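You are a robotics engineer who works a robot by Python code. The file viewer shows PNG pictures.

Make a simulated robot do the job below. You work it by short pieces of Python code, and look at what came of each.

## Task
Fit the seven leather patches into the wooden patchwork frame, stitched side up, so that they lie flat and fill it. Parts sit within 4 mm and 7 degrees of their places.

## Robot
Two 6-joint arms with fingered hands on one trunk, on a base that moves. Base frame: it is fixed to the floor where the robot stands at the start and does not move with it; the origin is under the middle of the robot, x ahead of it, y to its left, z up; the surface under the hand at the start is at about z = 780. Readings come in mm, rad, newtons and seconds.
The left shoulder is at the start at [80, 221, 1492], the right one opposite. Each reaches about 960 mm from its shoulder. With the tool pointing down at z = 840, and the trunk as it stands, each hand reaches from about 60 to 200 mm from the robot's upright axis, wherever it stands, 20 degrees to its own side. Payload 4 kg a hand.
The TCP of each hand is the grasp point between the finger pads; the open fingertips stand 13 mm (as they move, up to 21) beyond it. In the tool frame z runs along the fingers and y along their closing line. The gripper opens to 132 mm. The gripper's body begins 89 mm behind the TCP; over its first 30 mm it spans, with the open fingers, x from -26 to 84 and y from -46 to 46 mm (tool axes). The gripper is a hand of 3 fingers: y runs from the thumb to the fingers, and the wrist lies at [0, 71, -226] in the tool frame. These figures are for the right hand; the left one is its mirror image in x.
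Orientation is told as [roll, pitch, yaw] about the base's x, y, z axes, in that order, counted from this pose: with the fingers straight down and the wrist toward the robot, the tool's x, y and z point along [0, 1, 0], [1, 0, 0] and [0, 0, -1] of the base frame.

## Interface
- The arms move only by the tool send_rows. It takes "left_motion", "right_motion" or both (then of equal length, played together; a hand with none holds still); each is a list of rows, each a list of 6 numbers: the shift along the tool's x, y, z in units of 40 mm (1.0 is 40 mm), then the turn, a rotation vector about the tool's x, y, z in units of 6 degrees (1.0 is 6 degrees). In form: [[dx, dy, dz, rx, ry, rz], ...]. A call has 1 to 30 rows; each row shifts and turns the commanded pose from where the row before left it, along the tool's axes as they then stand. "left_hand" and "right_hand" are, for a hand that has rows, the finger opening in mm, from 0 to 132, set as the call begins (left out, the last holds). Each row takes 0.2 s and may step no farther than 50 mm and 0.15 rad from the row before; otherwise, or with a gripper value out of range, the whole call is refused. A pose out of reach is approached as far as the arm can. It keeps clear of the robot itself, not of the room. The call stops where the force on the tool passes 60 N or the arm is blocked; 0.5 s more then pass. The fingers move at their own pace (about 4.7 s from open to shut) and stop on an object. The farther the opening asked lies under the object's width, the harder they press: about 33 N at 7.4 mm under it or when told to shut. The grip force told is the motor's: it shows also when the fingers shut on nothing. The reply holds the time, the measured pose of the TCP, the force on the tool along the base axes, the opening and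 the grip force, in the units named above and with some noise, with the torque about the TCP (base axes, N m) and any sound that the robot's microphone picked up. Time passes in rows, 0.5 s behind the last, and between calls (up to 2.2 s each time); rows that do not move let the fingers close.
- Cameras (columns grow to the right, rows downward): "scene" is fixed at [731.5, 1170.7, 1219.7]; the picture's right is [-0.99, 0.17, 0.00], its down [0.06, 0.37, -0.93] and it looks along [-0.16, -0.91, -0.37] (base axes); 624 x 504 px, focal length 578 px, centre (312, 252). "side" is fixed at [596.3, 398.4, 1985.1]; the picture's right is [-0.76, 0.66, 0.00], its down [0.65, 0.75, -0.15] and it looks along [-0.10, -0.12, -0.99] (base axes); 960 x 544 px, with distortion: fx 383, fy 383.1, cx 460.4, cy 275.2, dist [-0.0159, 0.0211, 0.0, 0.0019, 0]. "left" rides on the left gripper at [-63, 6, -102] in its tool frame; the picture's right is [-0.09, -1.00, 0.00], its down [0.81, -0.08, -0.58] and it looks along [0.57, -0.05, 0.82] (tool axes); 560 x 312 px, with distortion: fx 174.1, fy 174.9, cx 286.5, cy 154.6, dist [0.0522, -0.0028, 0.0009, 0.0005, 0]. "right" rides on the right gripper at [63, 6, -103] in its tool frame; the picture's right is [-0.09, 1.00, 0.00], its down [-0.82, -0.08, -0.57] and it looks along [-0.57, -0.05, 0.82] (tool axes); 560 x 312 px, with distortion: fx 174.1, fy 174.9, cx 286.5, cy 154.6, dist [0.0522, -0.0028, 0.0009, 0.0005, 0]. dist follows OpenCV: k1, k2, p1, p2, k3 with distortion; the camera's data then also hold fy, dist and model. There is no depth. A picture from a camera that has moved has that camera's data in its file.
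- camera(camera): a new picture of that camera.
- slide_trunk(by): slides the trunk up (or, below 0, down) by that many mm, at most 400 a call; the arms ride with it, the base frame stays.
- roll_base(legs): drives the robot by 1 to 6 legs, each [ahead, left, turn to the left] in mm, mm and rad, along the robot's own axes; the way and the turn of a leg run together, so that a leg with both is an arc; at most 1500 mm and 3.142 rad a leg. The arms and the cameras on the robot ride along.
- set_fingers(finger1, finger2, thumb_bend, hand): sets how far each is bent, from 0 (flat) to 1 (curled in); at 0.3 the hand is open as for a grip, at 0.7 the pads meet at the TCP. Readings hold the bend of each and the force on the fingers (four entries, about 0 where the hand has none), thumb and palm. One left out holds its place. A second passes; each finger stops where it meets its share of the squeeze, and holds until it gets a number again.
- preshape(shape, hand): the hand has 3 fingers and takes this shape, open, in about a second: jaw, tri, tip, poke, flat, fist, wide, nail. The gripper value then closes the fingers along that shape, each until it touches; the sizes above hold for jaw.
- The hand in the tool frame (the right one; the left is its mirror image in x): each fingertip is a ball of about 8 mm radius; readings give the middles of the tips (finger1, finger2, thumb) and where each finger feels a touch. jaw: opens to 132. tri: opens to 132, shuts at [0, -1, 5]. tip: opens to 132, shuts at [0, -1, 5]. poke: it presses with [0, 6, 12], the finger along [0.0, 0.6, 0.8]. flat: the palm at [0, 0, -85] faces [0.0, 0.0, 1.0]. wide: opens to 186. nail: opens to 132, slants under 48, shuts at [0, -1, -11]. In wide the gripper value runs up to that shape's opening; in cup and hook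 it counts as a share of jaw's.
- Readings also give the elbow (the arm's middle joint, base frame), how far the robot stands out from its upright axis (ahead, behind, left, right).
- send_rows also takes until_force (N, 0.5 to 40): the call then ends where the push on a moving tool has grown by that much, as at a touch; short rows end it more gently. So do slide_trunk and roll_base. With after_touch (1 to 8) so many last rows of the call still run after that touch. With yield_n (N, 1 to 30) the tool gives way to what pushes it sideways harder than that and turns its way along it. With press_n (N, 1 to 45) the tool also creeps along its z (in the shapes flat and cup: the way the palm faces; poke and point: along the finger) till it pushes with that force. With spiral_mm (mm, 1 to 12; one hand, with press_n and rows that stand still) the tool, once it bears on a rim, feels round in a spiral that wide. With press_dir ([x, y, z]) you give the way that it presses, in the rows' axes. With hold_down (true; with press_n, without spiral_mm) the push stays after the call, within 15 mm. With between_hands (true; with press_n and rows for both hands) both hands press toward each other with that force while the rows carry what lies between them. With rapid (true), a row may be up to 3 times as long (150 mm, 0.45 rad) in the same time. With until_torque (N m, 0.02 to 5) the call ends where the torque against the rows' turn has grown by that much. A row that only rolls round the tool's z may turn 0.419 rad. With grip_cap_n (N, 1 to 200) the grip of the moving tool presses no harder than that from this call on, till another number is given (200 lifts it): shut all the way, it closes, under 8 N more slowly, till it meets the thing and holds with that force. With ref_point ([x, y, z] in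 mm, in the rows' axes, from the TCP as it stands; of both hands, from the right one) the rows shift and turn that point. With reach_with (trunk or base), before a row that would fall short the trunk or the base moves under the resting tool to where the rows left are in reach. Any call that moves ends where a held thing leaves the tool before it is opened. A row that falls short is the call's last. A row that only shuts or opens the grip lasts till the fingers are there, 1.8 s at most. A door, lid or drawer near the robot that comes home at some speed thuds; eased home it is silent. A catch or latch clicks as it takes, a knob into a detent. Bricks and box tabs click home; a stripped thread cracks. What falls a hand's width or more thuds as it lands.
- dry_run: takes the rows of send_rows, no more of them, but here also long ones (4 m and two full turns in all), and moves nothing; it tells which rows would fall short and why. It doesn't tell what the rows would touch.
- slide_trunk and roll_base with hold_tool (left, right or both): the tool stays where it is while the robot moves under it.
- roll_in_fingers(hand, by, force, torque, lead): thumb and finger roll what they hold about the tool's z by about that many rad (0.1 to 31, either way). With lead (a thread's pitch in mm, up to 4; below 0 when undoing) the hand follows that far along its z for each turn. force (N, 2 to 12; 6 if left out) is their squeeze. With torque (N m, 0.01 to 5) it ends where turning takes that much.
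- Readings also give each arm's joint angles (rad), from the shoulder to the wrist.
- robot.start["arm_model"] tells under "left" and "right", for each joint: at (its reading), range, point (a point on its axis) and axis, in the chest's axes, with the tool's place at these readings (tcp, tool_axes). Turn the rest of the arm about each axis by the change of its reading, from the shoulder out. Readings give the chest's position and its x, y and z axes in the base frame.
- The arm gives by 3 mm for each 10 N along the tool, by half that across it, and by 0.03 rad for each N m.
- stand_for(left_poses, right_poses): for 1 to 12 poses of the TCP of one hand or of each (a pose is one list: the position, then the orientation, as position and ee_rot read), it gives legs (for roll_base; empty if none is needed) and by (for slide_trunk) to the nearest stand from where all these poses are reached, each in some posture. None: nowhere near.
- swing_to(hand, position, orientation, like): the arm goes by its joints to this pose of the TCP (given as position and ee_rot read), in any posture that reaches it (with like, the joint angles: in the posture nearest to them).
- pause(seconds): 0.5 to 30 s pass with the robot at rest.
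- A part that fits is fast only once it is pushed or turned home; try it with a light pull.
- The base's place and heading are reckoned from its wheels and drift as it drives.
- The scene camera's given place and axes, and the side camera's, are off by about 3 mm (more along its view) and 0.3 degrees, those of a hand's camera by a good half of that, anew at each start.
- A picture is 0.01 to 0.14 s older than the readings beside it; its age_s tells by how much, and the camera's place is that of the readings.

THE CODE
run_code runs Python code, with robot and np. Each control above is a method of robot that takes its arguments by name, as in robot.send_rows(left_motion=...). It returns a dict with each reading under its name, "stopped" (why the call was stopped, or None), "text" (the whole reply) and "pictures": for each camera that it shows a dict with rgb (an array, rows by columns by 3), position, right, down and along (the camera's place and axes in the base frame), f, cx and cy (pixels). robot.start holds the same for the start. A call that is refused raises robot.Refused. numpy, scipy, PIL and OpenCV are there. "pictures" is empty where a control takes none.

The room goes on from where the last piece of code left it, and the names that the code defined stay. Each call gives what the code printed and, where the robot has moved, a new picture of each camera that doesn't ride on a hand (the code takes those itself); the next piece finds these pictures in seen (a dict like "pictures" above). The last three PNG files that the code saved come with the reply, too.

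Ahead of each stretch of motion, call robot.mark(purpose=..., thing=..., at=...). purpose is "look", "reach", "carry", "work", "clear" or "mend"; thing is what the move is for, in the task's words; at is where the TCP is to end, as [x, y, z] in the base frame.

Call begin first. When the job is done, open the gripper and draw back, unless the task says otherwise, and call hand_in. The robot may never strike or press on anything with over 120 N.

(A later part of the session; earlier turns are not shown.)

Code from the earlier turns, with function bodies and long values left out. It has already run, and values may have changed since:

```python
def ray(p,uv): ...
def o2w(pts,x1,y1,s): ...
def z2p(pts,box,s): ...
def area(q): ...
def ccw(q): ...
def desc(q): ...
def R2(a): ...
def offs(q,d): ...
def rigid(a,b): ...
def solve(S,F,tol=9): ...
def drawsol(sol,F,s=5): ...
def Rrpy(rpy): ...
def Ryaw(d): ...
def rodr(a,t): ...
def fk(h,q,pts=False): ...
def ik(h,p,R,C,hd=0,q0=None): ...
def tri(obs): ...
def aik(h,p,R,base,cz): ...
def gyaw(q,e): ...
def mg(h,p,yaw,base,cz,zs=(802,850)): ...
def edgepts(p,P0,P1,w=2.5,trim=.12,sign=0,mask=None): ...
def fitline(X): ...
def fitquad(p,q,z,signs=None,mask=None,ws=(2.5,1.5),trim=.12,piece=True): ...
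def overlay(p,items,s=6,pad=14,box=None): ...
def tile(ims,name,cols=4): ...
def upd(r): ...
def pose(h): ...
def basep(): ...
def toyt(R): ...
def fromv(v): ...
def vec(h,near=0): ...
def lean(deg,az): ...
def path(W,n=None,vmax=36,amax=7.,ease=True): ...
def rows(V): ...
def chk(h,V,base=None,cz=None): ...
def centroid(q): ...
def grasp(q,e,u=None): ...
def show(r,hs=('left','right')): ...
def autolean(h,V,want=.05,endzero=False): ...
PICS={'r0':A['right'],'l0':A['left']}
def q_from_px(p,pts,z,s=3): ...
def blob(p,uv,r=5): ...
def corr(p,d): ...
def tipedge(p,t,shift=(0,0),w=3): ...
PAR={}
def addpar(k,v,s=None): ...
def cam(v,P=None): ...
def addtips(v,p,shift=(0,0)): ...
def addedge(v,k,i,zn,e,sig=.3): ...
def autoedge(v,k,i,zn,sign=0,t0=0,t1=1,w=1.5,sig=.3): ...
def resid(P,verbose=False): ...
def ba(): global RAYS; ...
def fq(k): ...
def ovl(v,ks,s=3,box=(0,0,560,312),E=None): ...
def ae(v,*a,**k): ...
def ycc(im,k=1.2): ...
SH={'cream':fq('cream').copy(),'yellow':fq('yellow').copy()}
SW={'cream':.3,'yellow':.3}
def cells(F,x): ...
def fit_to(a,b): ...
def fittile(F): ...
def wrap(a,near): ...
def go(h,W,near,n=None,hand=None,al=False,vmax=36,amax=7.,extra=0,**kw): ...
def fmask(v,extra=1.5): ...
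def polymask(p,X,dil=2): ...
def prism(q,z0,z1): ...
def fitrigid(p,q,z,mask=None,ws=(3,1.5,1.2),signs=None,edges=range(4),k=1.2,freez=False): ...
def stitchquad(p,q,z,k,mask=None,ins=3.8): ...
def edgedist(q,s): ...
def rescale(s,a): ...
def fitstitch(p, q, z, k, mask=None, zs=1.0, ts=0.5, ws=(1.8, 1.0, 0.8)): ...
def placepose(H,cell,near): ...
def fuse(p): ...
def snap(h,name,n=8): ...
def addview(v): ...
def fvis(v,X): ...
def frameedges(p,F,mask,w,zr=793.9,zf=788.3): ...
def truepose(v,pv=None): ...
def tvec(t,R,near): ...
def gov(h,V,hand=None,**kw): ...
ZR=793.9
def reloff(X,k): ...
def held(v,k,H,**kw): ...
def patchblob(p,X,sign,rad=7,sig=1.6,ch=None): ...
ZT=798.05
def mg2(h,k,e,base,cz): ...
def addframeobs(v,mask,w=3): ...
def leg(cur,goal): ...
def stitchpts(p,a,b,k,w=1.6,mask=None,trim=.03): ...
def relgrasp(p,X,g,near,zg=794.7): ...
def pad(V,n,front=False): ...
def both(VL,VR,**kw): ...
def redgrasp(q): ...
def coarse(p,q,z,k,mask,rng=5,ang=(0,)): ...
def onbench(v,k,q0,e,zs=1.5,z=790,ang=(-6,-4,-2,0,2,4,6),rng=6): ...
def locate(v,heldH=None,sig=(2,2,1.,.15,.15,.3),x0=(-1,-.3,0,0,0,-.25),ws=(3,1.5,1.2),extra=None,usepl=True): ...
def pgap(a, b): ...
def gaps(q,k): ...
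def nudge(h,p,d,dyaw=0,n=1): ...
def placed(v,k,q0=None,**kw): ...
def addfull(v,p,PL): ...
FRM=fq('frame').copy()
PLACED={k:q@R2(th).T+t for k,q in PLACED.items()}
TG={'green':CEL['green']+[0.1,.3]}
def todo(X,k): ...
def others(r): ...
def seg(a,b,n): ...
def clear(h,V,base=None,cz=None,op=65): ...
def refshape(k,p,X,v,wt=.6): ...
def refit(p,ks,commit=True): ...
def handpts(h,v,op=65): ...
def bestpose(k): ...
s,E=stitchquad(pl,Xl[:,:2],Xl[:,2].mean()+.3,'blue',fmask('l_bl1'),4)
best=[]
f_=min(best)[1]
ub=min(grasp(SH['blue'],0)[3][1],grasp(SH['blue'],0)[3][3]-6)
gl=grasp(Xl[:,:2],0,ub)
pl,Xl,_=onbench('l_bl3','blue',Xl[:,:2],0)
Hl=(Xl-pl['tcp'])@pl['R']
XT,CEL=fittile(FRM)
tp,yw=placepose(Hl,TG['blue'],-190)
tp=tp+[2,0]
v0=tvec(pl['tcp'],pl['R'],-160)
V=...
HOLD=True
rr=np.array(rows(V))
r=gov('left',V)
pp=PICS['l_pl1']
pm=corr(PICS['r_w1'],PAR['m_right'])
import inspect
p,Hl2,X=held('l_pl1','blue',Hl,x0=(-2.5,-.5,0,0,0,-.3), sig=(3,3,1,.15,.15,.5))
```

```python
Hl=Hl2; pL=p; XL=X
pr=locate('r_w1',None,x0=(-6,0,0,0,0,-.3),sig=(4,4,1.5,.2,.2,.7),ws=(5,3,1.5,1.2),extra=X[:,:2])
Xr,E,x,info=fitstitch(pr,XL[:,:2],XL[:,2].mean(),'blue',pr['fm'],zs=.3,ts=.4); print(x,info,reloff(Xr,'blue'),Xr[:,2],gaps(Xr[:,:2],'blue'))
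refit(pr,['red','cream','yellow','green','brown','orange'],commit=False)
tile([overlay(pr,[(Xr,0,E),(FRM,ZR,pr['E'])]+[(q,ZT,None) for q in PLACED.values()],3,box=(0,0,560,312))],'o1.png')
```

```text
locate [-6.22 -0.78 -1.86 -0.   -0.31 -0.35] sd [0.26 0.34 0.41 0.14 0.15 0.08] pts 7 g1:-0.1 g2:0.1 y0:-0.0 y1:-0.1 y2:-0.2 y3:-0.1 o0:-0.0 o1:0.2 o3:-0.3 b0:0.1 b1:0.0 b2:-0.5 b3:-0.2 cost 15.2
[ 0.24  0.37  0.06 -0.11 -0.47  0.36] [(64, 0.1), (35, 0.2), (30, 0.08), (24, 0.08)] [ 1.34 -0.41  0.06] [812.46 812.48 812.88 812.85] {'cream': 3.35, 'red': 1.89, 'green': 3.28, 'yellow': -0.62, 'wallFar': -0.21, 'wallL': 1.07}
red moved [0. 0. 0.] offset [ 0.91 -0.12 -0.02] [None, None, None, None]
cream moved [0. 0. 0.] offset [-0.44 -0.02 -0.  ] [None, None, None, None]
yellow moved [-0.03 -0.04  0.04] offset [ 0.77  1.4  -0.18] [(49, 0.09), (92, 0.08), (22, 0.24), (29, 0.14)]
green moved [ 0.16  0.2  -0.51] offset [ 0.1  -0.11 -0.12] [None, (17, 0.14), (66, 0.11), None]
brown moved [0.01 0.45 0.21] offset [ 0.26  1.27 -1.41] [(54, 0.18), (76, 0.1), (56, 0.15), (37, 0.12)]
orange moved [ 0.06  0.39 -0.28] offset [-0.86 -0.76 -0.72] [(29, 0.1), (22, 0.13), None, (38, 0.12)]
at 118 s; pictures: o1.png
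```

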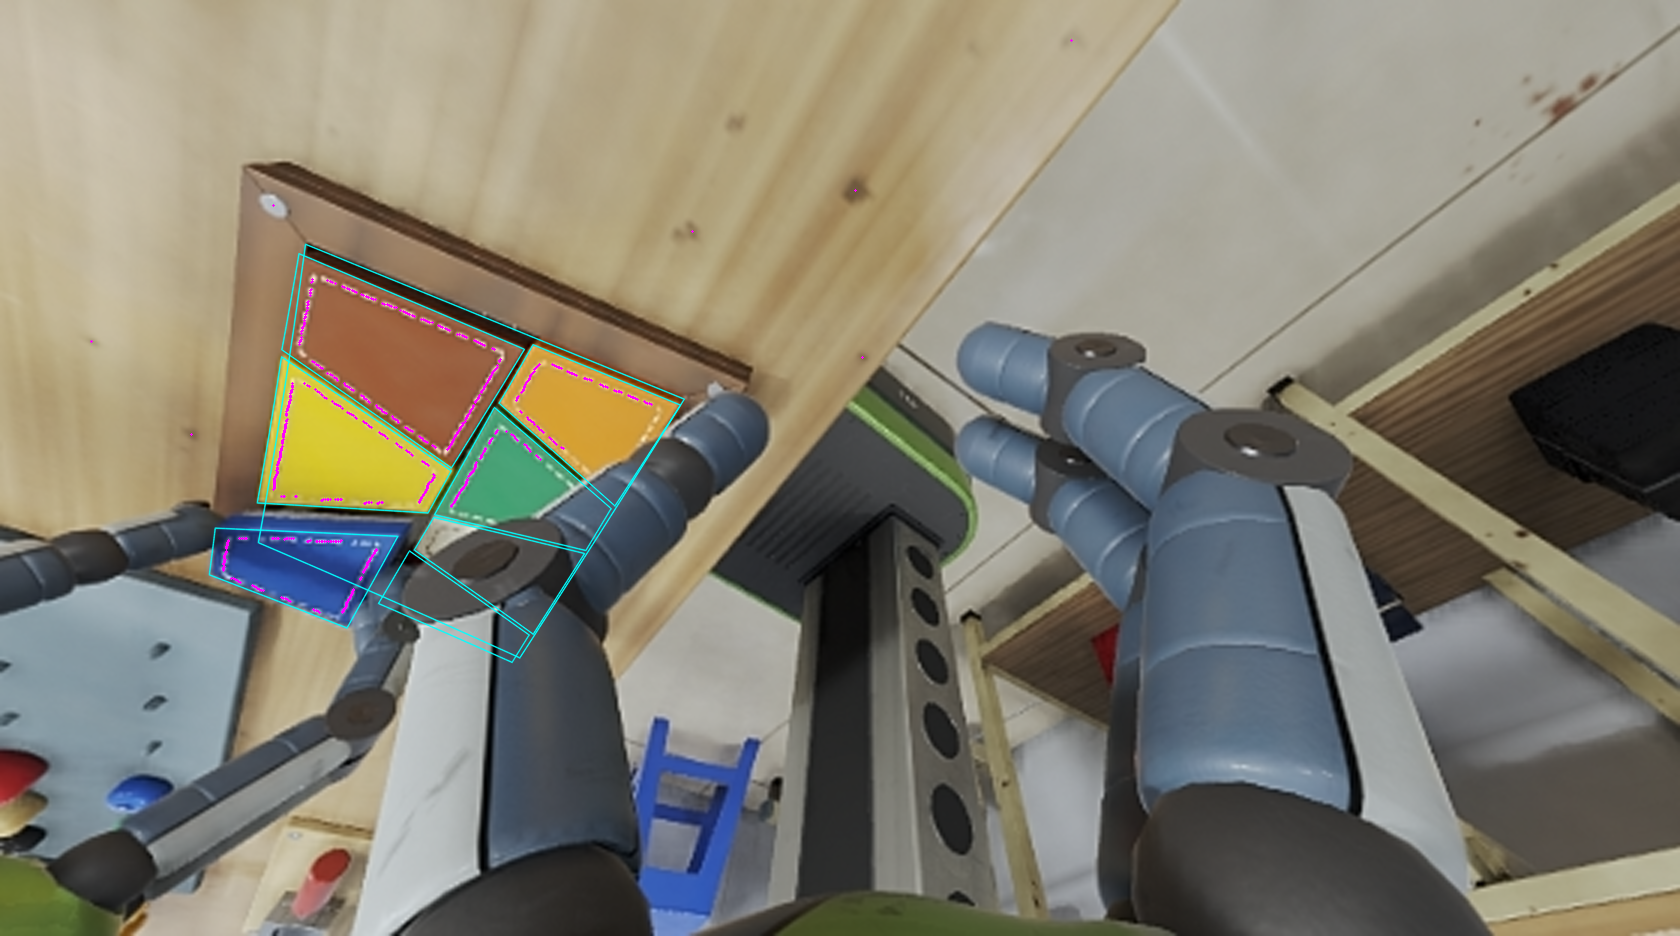

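```python
print(pL['tcp'])
robot.mark(purpose='carry',thing='blue leather patch',at=[538.5,-32.6,814.2])
nudge('left',pL,[-1.1,0.8,814.0-pL['tcp'][2]],0)
snap('left','l_pl2')
p,Hl2,X=held('l_pl2','blue',Hl,x0=tuple(pL['x']), sig=(2,2,1,.15,.15,.3))
print(p['tcp'],todo(X,'blue'), gaps(X[:,:2],'blue'))
refit(p,['red','yellow','green'],commit=False)
```

```text
[535.25 -33.68 816.82]
t 118.8 stopped None base [166.3, 314.1, -0.2] chest [165.6, 312.4, 1437.7] {}
left [537.8, -34.4, 814.9, 168.91, 0.05, -0.07] F [-0.3, 1.5, 0.5] open 45.5 grip 7.7 [3.5, 3.5, 0.1, 0.0, 7.1, 0.0] [[-11.6, 31.1, 5.4], [11.4, 30.8, 4.9], [-0.2, -30.7, 3.2]] q [-1.04, 0.565, 0.0, 0.826, -0.677, -1.101, -1.862]
   aim [534.15, -32.88, 814.0, 168.85, 0.08, 0.18] touch [[-11.8, 23.8, 4.5], [12.1, 24.6, 5.0], [1.2, -24.3, 4.4]]
locate [-2.51  0.74 -0.03  0.06  0.18 -0.18] sd [0.12 0.09 0.11 0.06 0.07 0.05] pts 10 2:0.3 r2:-0.4 r3:-0.6 g1:0.2 g2:-0.0 g3:-0.4 y0:0.3 y1:-0.4 o0:0.1 o1:-0.2 o2:-0.1 o3:0.2 b0:-0.3 b1:0.0 b2:0.1 b3:-0.3 cost 24.2
blue in-hand change [-0.    0.01  0.    0.05 -0.31 -0.01] [(60, 0.03), (56, 0.1), (23, 0.15), (39, 0.08)] 
  OFFSET [ 0.3  -0.45 -0.35] z [810.69 810.55 810.87 810.92] wall gaps [1.36, 52.39, 0.97, 0.68]
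[534.45 -33.34 814.97] (array([-0.16,  0.61]), np.float64(0.06819324537547752)) {'cream': 2.2, 'red': 0.9, 'green': 1.96, 'yellow': 0.03, 'wallFar': 0.68, 'wallL': 1.36}
red moved [ 0.35 -0.39  0.26] offset [ 1.26 -0.52  0.24] [(8, 0.12), (4, 0.55), (57, 0.06), (17, 0.15)]
yellow moved [-0.41 -0.43  0.14] offset [ 0.38  1.   -0.08] [(34, 0.14), (66, 0.15), None, (12, 0.08)]
green moved [-0.09 -0.35 -0.49] offset [-0.16 -0.67 -0.09] [(8, 0.12), (38, 0.17), (61, 0.15), (20, 0.09)]
at 119 s; pictures: scene, side, o1.png
```

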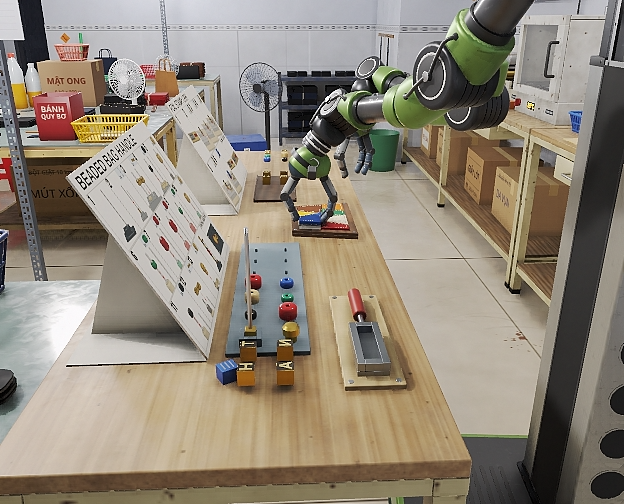

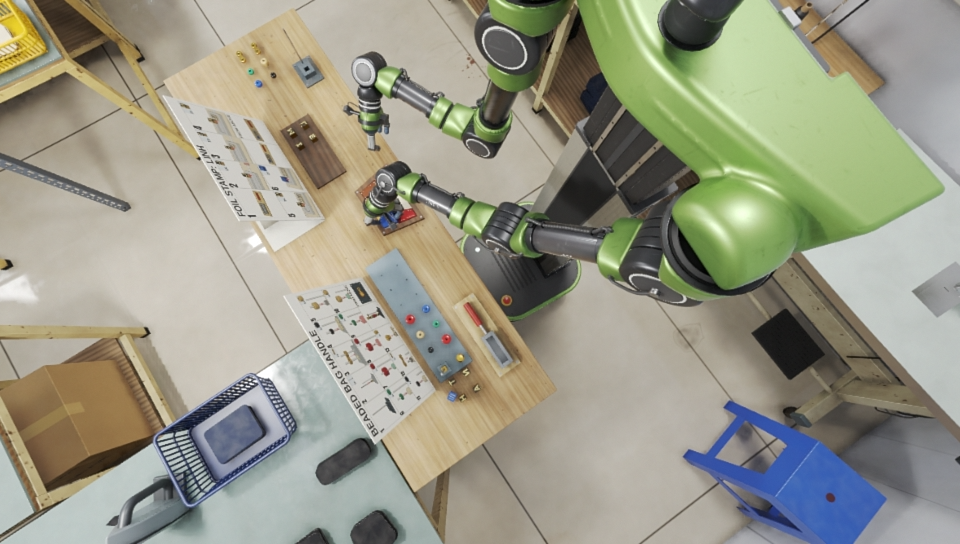

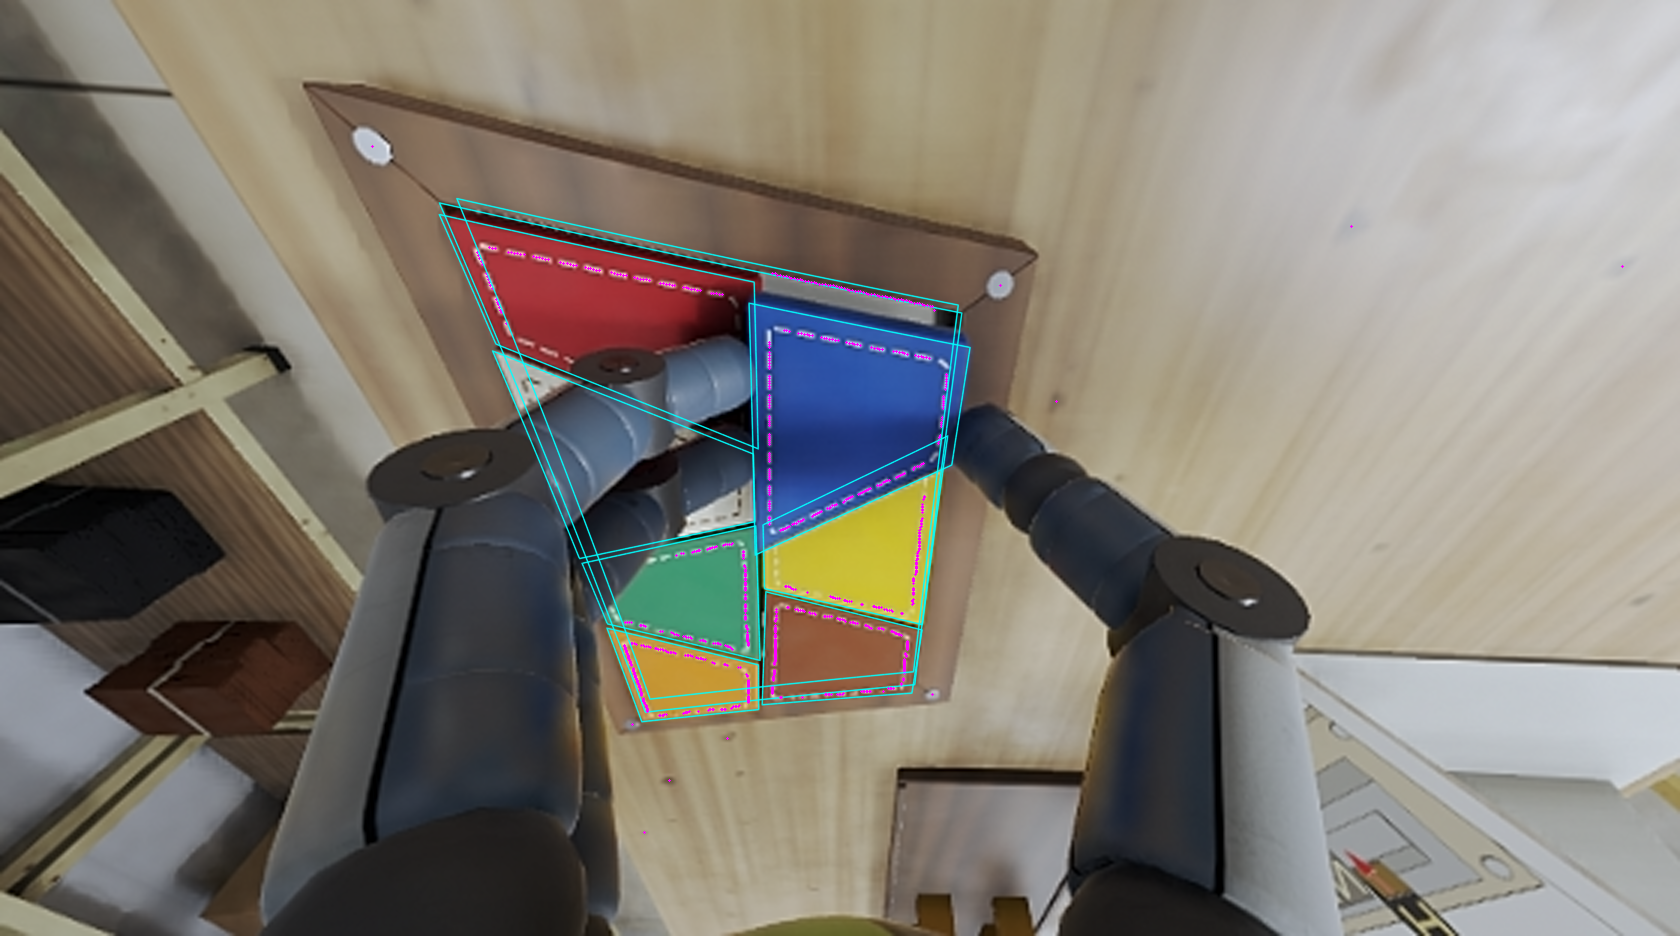

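```python
robot.mark(purpose='carry',thing='blue leather patch',at=[537.7,-33.7,813.2])
nudge('left',p,[-0.05,0.45,-1.7],0)
snap('left','l_pl3')
p,Hl2,X=held('l_pl3','blue',Hl,x0=tuple(p['x']), sig=(2,2,1,.15,.15,.3))
print(p['tcp'],todo(X,'blue'), gaps(X[:,:2],'blue'))
refit(p,['red','yellow','green'],commit=False)
```

```text
t 119.4 stopped None base [166.3, 314.1, -0.2] chest [165.4, 312.6, 1437.7] {}
left [537.7, -33.3, 813.9, 168.91, 0.05, -0.07] F [0.2, 0.4, 1.3] open 45.5 grip 7.9 [3.9, 4.7, 0.1, 0.0, 7.1, 0.0] [[-11.6, 31.1, 5.4], [11.4, 30.8, 4.9], [-0.2, -30.7, 3.2]] q [-1.04, 0.564, 0.0, 0.824, -0.677, -1.098, -1.861]
   aim [534.4, -32.89, 813.27, 168.81, 0.08, 0.19] touch [[-11.4, 24.5, 6.6], [12.2, 25.8, 7.4], [1.1, -24.3, 4.0]]
locate [-2.72  0.22 -1.31  0.03  0.2  -0.21] sd [0.12 0.1  0.11 0.06 0.07 0.05] pts 11 r2:-0.3 r3:-0.6 g1:0.1 g2:-0.0 g3:-0.4 y0:0.3 y1:-0.3 y3:0.1 o0:-0.0 o1:-0.2 o2:-0.1 o3:0.1 b0:-0.2 b1:0.0 b2:-0.1 b3:-0.2 cost 24.7
blue in-hand change [ 0.    0.03  0.04  0.03 -0.28  0.02] [(59, 0.02), (56, 0.1), (23, 0.17), (39, 0.09)] 
  OFFSET [ 0.01  0.6  -0.35] z [808.87 808.77 809.05 809.08] wall gaps [0.44, 52.79, 1.38, 0.63]
[534.16 -32.3  813.12] (array([ 0.13, -0.44]), np.float64(0.062360359079458125)) {'cream': 1.71, 'red': 0.41, 'green': 1.48, 'yellow': 1.11, 'wallFar': 1.09, 'wallL': 0.44}
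red moved [ 0.49 -0.34  0.12] offset [ 1.4  -0.46  0.1 ] [(5, 0.1), None, (57, 0.09), (18, 0.09)]
yellow moved [-0.3  -0.32  0.25] offset [0.49 1.1  0.02] [(42, 0.14), (77, 0.16), None, (21, 0.17)]
green moved [-0.08 -0.4  -0.27] offset [-0.15 -0.73  0.12] [(8, 0.16), (37, 0.14), (51, 0.12), (29, 0.19)]
at 119 s; pictures: scene, side, o1.png
```

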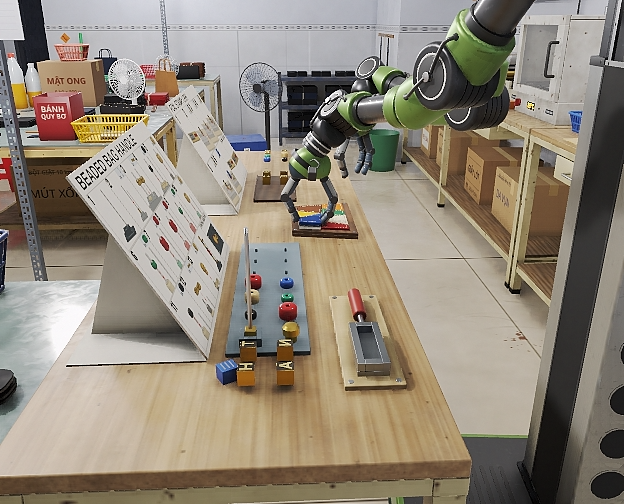

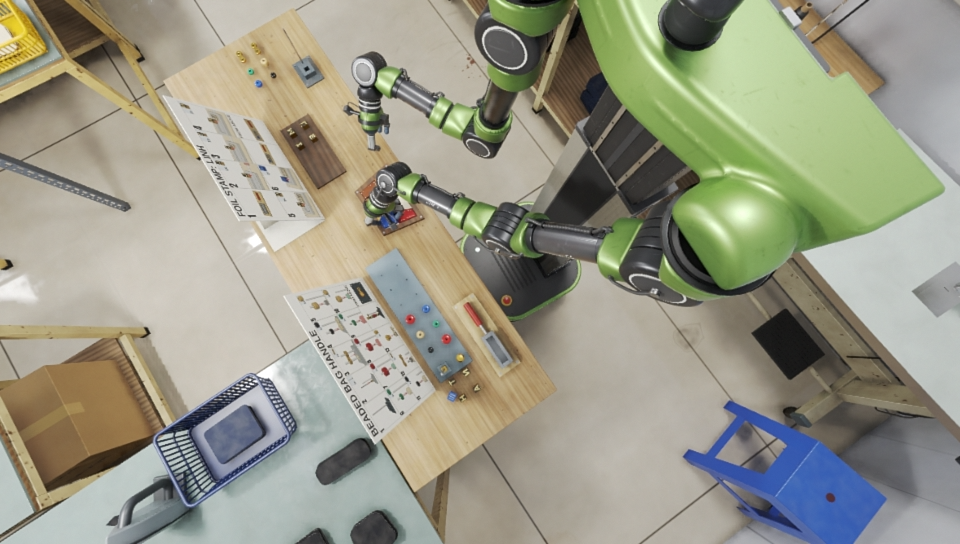

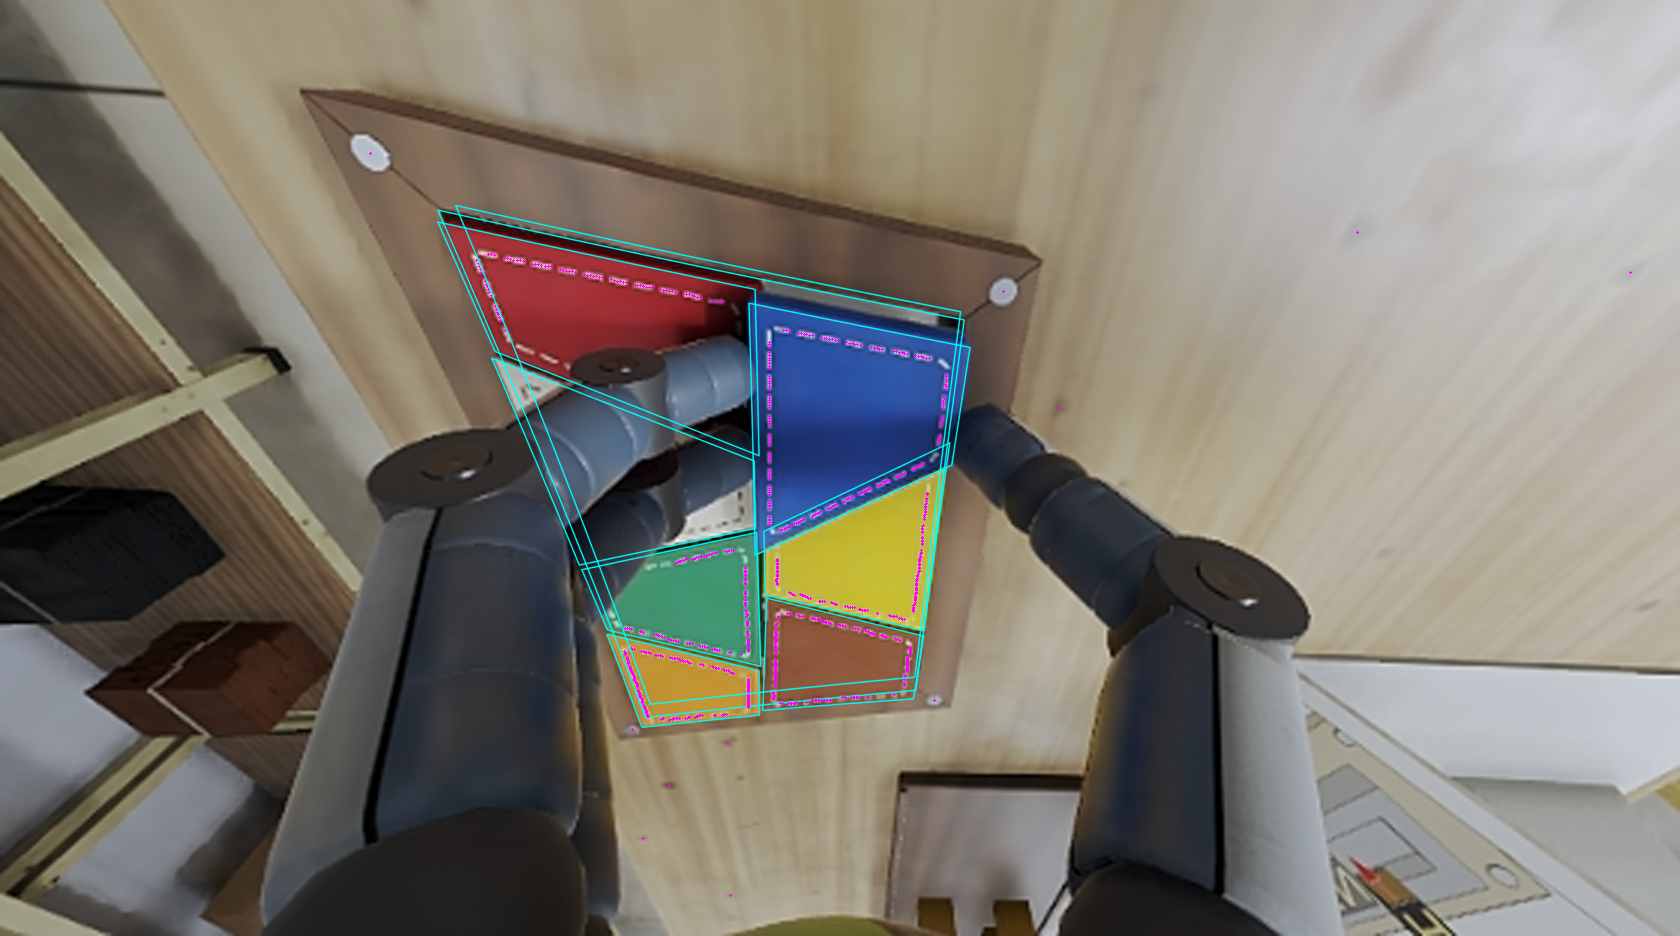

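```python
robot.mark(purpose='clear',thing='blue leather patch',at=[537.7,-33.3,813.9])
r=upd(robot.send_rows(left_motion=[[0]*6],left_hand=56)); show(r,('left',))
snap('left','l_rel')
p=placed('l_rel','blue',x0=tuple(p['x']))
refit(p,['red','cream','yellow','green','brown','orange'],commit=False)
```

```text
t 120.5 stopped None base [166.3, 314.1, -0.2] chest [165.5, 312.6, 1437.7] {}
left [537.6, -33.5, 813.8, 168.91, 0.06, -0.01] F [0.5, 0.3, 1.7] open 55.4 grip 0.0 [0.8, 0.6, 0.1, 0.0, 0.0, 0.0] [[-12.1, 35.7, 5.6], [11.4, 36.2, 4.5], [-0.4, -35.9, 3.9]] q [-1.04, 0.564, 0.0, 0.82, -0.677, -1.098, -1.861]
locate [-2.87  0.23 -1.44 -0.02  0.17 -0.17] sd [0.09 0.1  0.1  0.06 0.06 0.05] pts 11 c0:-0.3 c3:-0.4 r1:0.1 r2:-0.3 r3:-0.4 g1:0.1 g2:-0.0 g3:-0.2 y0:0.3 y1:-0.2 y2:-0.7 y3:-0.1 o0:-0.1 o1:-0.1 o2:-0.0 o3:0.0 b0:-0.2 b1:0.1 b2:-0.1 b3:-0.4 cost 29.4
blue free fit: z [798.02 797.81 798.31 798.38] off [0.57 0.29 0.04] [(62, 0.03), (56, 0.11), (23, 0.12), (37, 0.03)]
blue flat fit: OFFSET [ 0.57  0.24 -0.02] [(62, 0.07), (56, 0.11), (23, 0.11), (37, 0.04)] {'cream': 2.43, 'red': 1.04, 'green': 2.34, 'yellow': 0.37, 'wallFar': 0.61, 'wallL': 0.7}
red moved [ 0.15 -0.22  0.03] offset [ 1.06 -0.34  0.02] [(3, 0.1), (31, 0.19), (55, 0.09), (18, 0.22)]
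cream moved [-0.22  0.1   0.63] offset [-0.65  0.13  0.63] [(14, 0.15), None, None, (15, 0.19)]
yellow moved [-0.19 -0.85  0.04] offset [ 0.61  0.6  -0.19] [(34, 0.24), (75, 0.19), (62, 0.13), (30, 0.19)]
green moved [-0.11 -0.29 -0.36] offset [-0.17 -0.61  0.04] [(12, 0.08), (41, 0.12), (57, 0.13), (27, 0.18)]
brown moved [-0.2  -0.11  0.34] offset [ 0.05  0.72 -1.28] [(37, 0.1), (73, 0.17), (25, 0.16), (34, 0.25)]
orange moved [-0.07 -0.31 -0.13] offset [-0.99 -1.45 -0.57] [(32, 0.12), (46, 0.13), (62, 0.12), (22, 0.15)]
at 121 s; pictures: scene, side, o1.png
```

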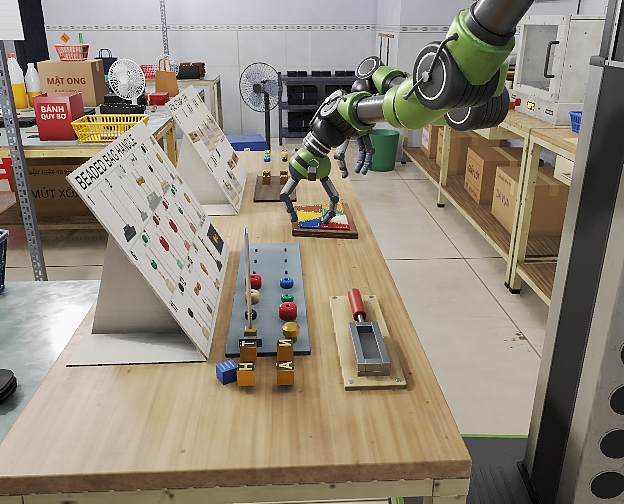

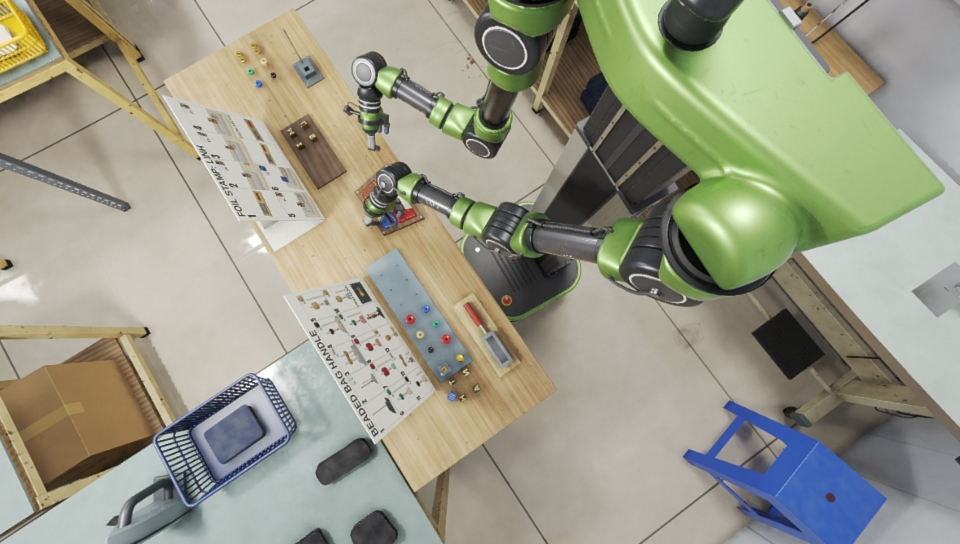

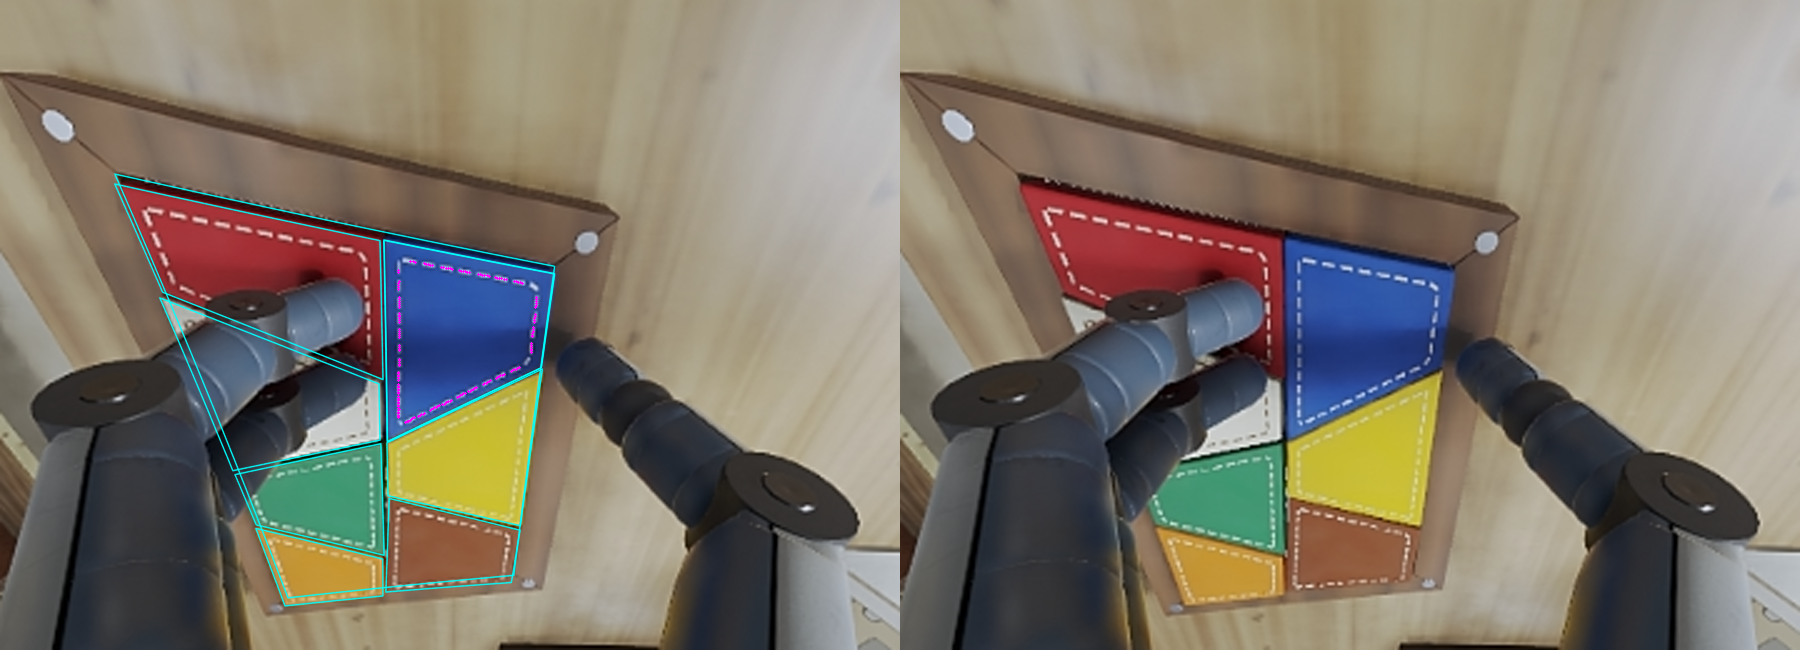

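```python
vl=vec('left',-191); vr=vec('right',-144); print(vl,vr)
VL=path([vl,vl+[0,0,30,0,0,0],[510,15,920,-191,0,0],[470,70,970,-191,0,0]])
VR=path([vr,[360,-210,970,vr[3],vr[4],vr[5]]],n=len(VL)-1)
print(VL,VR)
print(robot.dry_run(left_motion=rows(VL),right_motion=rows(VR))['text'])
```

```text
[ 537.6   -33.5   813.8  -191.09    0.06   -0.01] [ 395.4  -227.7   864.8  -144.39    0.25   -0.25]
[[ 537.6   -33.5   813.8  -191.09    0.06   -0.01]
 [ 537.6   -33.5   822.62 -191.09    0.06   -0.01]
 [ 537.6   -33.5   842.45 -191.09    0.06   -0.01]
 [ 533.06  -25.1   871.27 -191.07    0.04   -0.01]
 [ 522.62   -6.31  896.31 -191.03    0.02   -0.  ]
 [ 510.46   14.27  919.14 -191.      0.     -0.  ]
 [ 496.64   34.71  941.09 -191.      0.      0.  ]
 [ 482.75   53.47  957.69 -191.      0.      0.  ]
 [ 473.55   65.44  966.8  -191.      0.      0.  ]
 [ 470.     70.    970.   -191.      0.      0.  ]] [[ 395.4  -227.7   864.8  -144.39    0.25   -0.25]
 [ 393.93 -226.96  869.18 -144.39    0.25   -0.25]
 [ 390.61 -225.3   879.05 -144.39    0.25   -0.25]
 [ 385.44 -222.72  894.39 -144.39    0.25   -0.25]
 [ 379.91 -219.96  910.82 -144.39    0.25   -0.25]
 [ 374.38 -217.19  927.26 -144.39    0.25   -0.25]
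 [ 368.85 -214.42  943.7  -144.39    0.25   -0.25]
 [ 364.06 -212.03  957.95 -144.39    0.25   -0.25]
 [ 361.11 -210.55  966.71 -144.39    0.25   -0.25]
 [ 360.   -210.    970.   -144.39    0.25   -0.25]]
right hand would fall short: row 5, 6, 7, 8 (row 5: joint 5 at its end (1 is at the shoulder); short by 10.0 mm and 0.0 rad; the last pose is in reach with the trunk moved by 100.0 mm; with reach_with the robot looks for a place from which the rows are in reach)
left fingertips at the last pose, as now bent (base frame): [[436.0, 90.0, 965.0], [431.0, 66.0, 965.0], [504.0, 64.0, 966.0]]
right fingertips at the last pose, as now bent (base frame): [[342.0, -239.0, 964.0], [328.0, -219.0, 964.0], [384.0, -193.0, 966.0]]
at 121 s; pictures: scene, side
```

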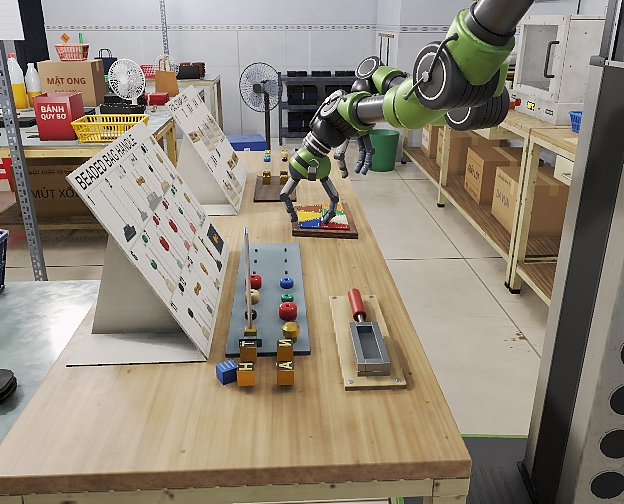

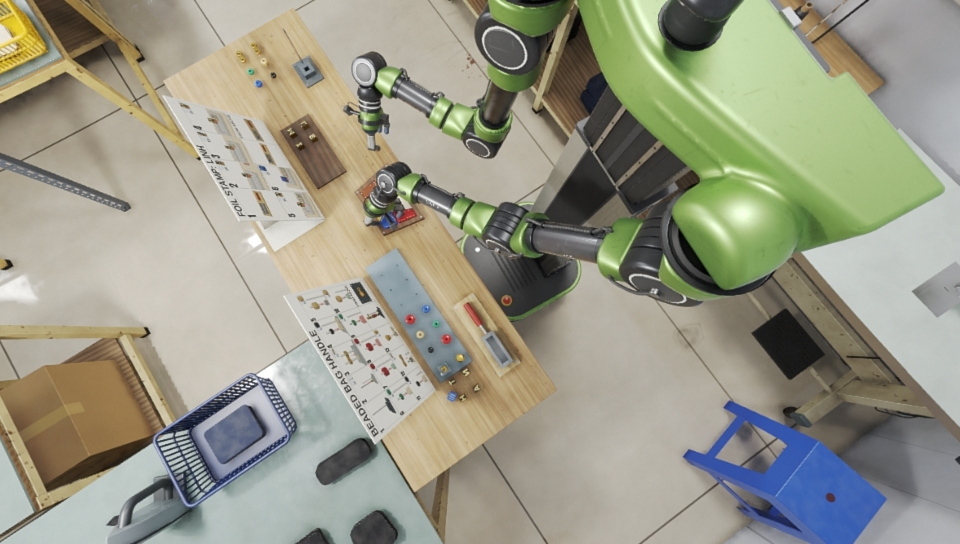

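```python
for e in ([330,-235,915],[340,-220,920],[320,-210,915],[350,-250,925],[320,-230,900]):
    VR=path([vr,[*e,vr[3],vr[4],vr[5]]],n=len(VL)-1)
    print(e,robot.dry_run(left_motion=rows(VL),right_motion=rows(VR))['text'].split('\n')[0]); chk('right',VR)
chk('left',VL)
print(HOLD)
clear('left',VL,op=120); clear('right',VR,op=120)
```

```text
[330, -235, 915] right hand would fall short: row 6, 7, 8 (row 6: joint 5 at its end (1 is at the shoulder); short by 9.0 mm and 0.0 rad; the last pose is in reach with the trunk moved by 50.0 mm; with reach_with the robot looks for a place from which the rows are in reach)
right 9 margin 0.12 0.11 0.09 0.05 0.02 -0.02 -0.05 -0.08 -0.10 -0.11
[340, -220, 920] right hand would fall short: row 6, 7, 8 (row 6: joint 5 at its end (1 is at the shoulder); short by 7.0 mm and 0.0 rad; the last pose is in reach with the trunk moved by 50.0 mm; with reach_with the robot looks for a place from which the rows are in reach)
right 9 margin 0.12 0.11 0.09 0.06 0.02 -0.01 -0.04 -0.07 -0.09 -0.10
[320, -210, 915] right hand would fall short: row 6, 7, 8 (row 6: joint 5 at its end (1 is at the shoulder); short by 13.0 mm and 0.0 rad; the last pose is in reach with the trunk moved by 50.0 mm; with reach_with the robot looks for a place from which the rows are in reach)
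right 9 margin 0.12 0.11 0.09 0.05 0.02 -0.02 -0.06 -0.09 -0.11 -0.12
[350, -250, 925] right hand would fall short: row 6, 7, 8 (row 6: joint 5 at its end (1 is at the shoulder); short by 8.0 mm and 0.0 rad; the last pose is in reach with the trunk moved by 50.0 mm; with reach_with the robot looks for a place from which the rows are in reach)
right 9 margin 0.12 0.11 0.09 0.06 0.02 -0.01 -0.04 -0.07 -0.09 -0.10
[320, -230, 900] right hand would fall short: row 6, 7, 8 (row 6: joint 5 at its end (1 is at the shoulder); short by 6.0 mm and 0.0 rad; the last pose is in reach with the trunk moved by 50.0 mm; with reach_with the robot looks for a place from which the rows are in reach)
right 9 margin 0.12 0.11 0.09 0.06 0.03 -0.01 -0.04 -0.07 -0.08 -0.09
left 9 margin 0.49 0.54 0.62 0.71 0.62 0.53 0.45 0.38 0.34 0.33
True
clear {'rod': 309, 'sign1': 143, 'sign2': 139, 'letters': 345, 'cube': 418, 'holder': 242, 'beads': 235}
clear {'rod': 544, 'sign1': 353, 'sign2': 234, 'letters': 572, 'cube': 647, 'holder': 388, 'beads': 427}
at 121 s; pictures: scene, side
```

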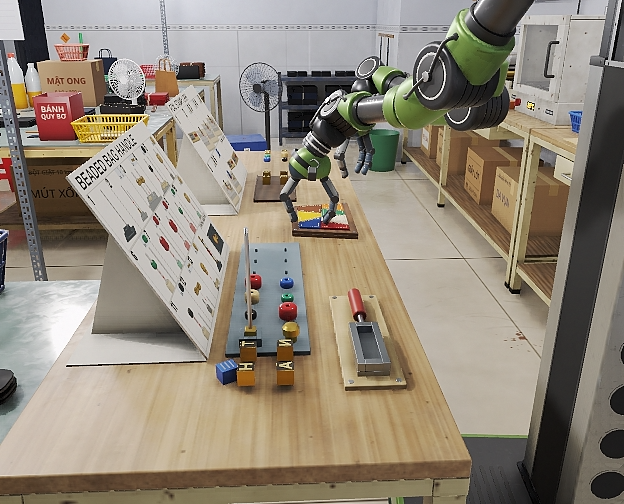

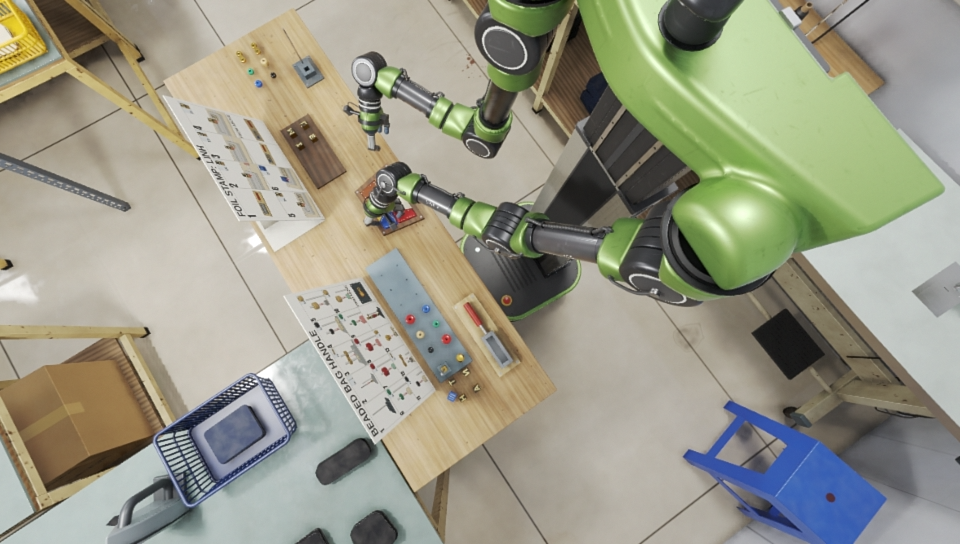

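```python
b,c=basep(); res=[]
for yaw in (-165,-144,-125,-105,-90):
    for tx in (-12,0,12):
        for ty in (-12,0,12):
            v=np.array([360,-240,950,yaw,tx,ty],float); o=aik('right',*fromv(v),b,c)
            if o: res.append((round(o['m'],2),yaw,tx,ty))
print(sorted(res)[::-1][:25])
```

```text
[(np.float64(0.28), -165, -12, -12), (np.float64(0.25), -165, -12, 0), (np.float64(0.18), -165, -12, 12), (np.float64(0.13), -165, 0, -12), (np.float64(0.08), -165, 0, 0), (np.float64(0.04), -144, -12, -12), (np.float64(0.02), -165, 0, 12), (np.float64(0.01), -144, -12, 0), (np.float64(0.01), -165, 12, -12), (np.float64(-0.03), -165, 12, 0), (np.float64(-0.05), -144, -12, 12), (np.float64(-0.09), -144, 0, -12), (np.float64(-0.09), -165, 12, 12), (np.float64(-0.13), -144, 0, 0), (np.float64(-0.14), -125, -12, -12), (np.float64(-0.18), -144, 0, 12), (np.float64(-0.19), -125, -12, 0), (np.float64(-0.19), -144, 12, -12), (np.float64(-0.23), -144, 12, 0), (np.float64(-0.24), -125, -12, 12), (np.float64(-0.27), -125, 0, -12), (np.float64(-0.28), -144, 12, 12), (np.float64(-0.31), -105, -12, -12), (np.float64(-0.32), -125, 0, 0), (np.float64(-0.36), -105, -12, 0)]
at 121 s; pictures: none, as the robot has not moved
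```

```python
VR=path([vr,[360,-240,950,-165,-10,-3]],n=len(VL)-1)
chk('right',VR); clear('right',VR,op=120)
robot.mark(purpose='clear',thing='patchwork frame',at=[470,70,970])
r=both(VL,VR,left_hand=110,right_hand=100)
```

```text
right 9 margin 0.12 0.12 0.13 0.14 0.16 0.18 0.20 0.21 0.22 0.23
clear {'rod': 531, 'sign1': 353, 'sign2': 234, 'letters': 556, 'cube': 632, 'holder': 374, 'beads': 422}
t 123.0 stopped None base [166.3, 314.1, -0.2] chest [163.9, 313.6, 1437.5] {}
left [468.3, 72.7, 970.3, 169.02, 0.05, -0.07] F [0.1, 0.3, 0.0] open 109.0 grip 0.1 [0.0, 0.0, 0.0, 0.0, 0.0, 0.0] [[-12.3, 63.1, 4.8], [12.2, 63.0, 5.1], [-0.3, -64.1, 4.2]] q [-1.112, 0.218, 0.0, 1.812, -0.621, -1.66, -2.194]
right [360.3, -241.3, 948.5, -164.94, -9.78, -3.11] F [-0.4, 0.5, 0.8] open 100.8 grip 0.0 [0.1, 0.0, 0.0, 0.1, 0.0, 0.0] [[11.4, 58.0, 6.5], [-11.7, 57.9, 5.9], [-0.4, -59.1, 3.8]] q [1.107, -0.138, 0.0, 2.147, 0.723, -1.765, 1.74]
touch None None
at 123 s; pictures: scene, side
```

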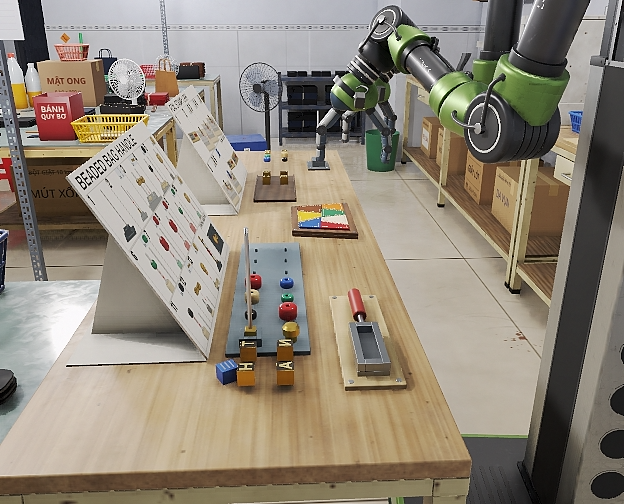

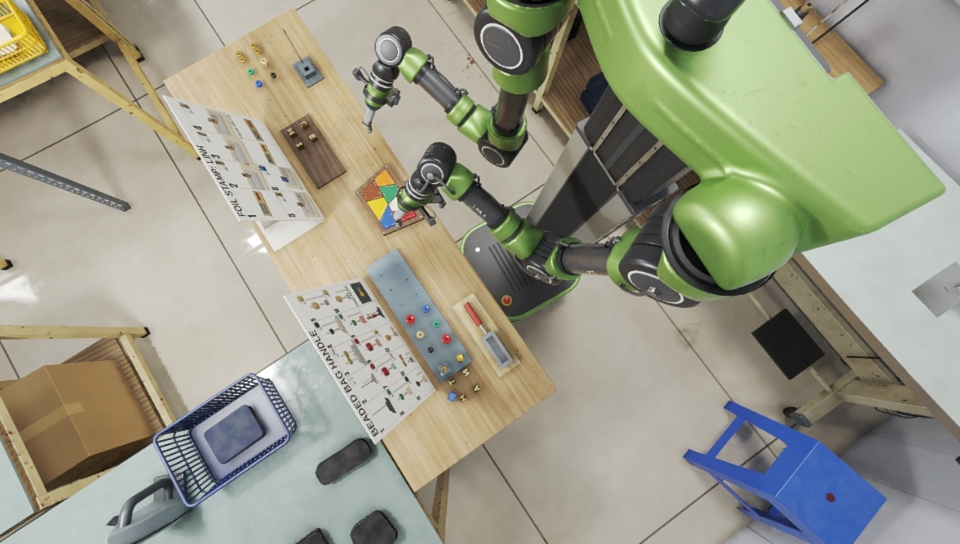

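```python
snap('left','l_end'); snap('right','r_end')
import cv2
from PIL import Image
def avg(c,n=8): return np.mean([robot.camera(camera=c)['pictures'][c]['rgb'].astype(float) for _ in range(n)],0).astype(np.uint8)
sc=avg('scene'); sd=avg('side')
s0=robot.start['pictures']['scene']['rgb']; d0=robot.start['pictures']['side']['rgb']
Z=lambda a,k:cv2.resize(np.ascontiguousarray(a).astype(np.uint8),None,fx=k,fy=k,interpolation=cv2.INTER_CUBIC)
Image.fromarray(np.vstack([Z(PICS['l_end']['rgb'],2.6),Z(PICS['r_end']['rgb'],2.6)])).save('e1.png')
Image.fromarray(np.hstack([Z(s0[70:420,40:440],2),Z(sc[70:420,40:440],2)])).save('e2.png')
Image.fromarray(np.hstack([Z(d0[0:500,150:570],2),Z(sd[0:500,150:570],2)])).save('e3.png')
try:
    pe=locate('l_end',None,x0=(-3,0,-1,0,0.1,-.2),sig=(3,3,2,.3,.3,.5),ws=(3,2,1.2))
    refit(pe,list(PLACED),commit=False)
except Exception as e: print('fit failed',e)
```

```text
locate [-2.83 -0.3  -0.16 -0.02  0.01 -0.11] sd [0.52 0.4  0.67 0.13 0.14 0.07] pts 17 c0:0.4 c1:0.2 c2:-0.4 c3:-0.1 r0:0.3 r1:-0.0 r2:-0.3 r3:-0.4 g0:0.3 g1:0.0 g2:0.0 g3:0.1 y1:-0.1 o1:0.3 o2:0.1 b0:-0.0 b1:0.0 b2:0.1 b3:-0.0 b0:-0.1 b1:0.0 b2:0.0 b3:-0.4 cost 17.5
cream moved [0.85 0.19 0.71] offset [0.42 0.22 0.71] [(18, 0.16), (34, 0.09), (18, 0.04), (33, 0.14)]
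red moved [ 0.38 -0.78 -0.57] offset [ 1.3  -0.87 -0.58] [(54, 0.13), (14, 0.18), (27, 0.17), (26, 0.09)]
green moved [-0.53 -0.22  0.98] offset [-0.6  -0.63  1.38] [(22, 0.12), (26, 0.14), (25, 0.2), (30, 0.17)]
yellow moved [-0.12 -1.65  0.78] offset [ 0.67 -0.26  0.56] [(10, 0.13), (19, 0.17), (5, 0.15), (9, 0.17)]
orange moved [0.32 0.65 1.48] offset [-0.58 -0.42  1.04] [(7, 0.05), (19, 0.14), (29, 0.03), None]
brown moved [-0.13 -0.28 -0.72] offset [ 0.11  0.5  -2.34] [(26, 0.14), (27, 0.15), (17, 0.11), (20, 0.15)]
blue moved [-0.03 -0.3   0.62] offset [ 0.53 -0.02  0.6 ] [(34, 0.21), (32, 0.13), (12, 0.2), (21, 0.19)]
at 123 s; pictures: e1.png, e2.png, e3.png
```

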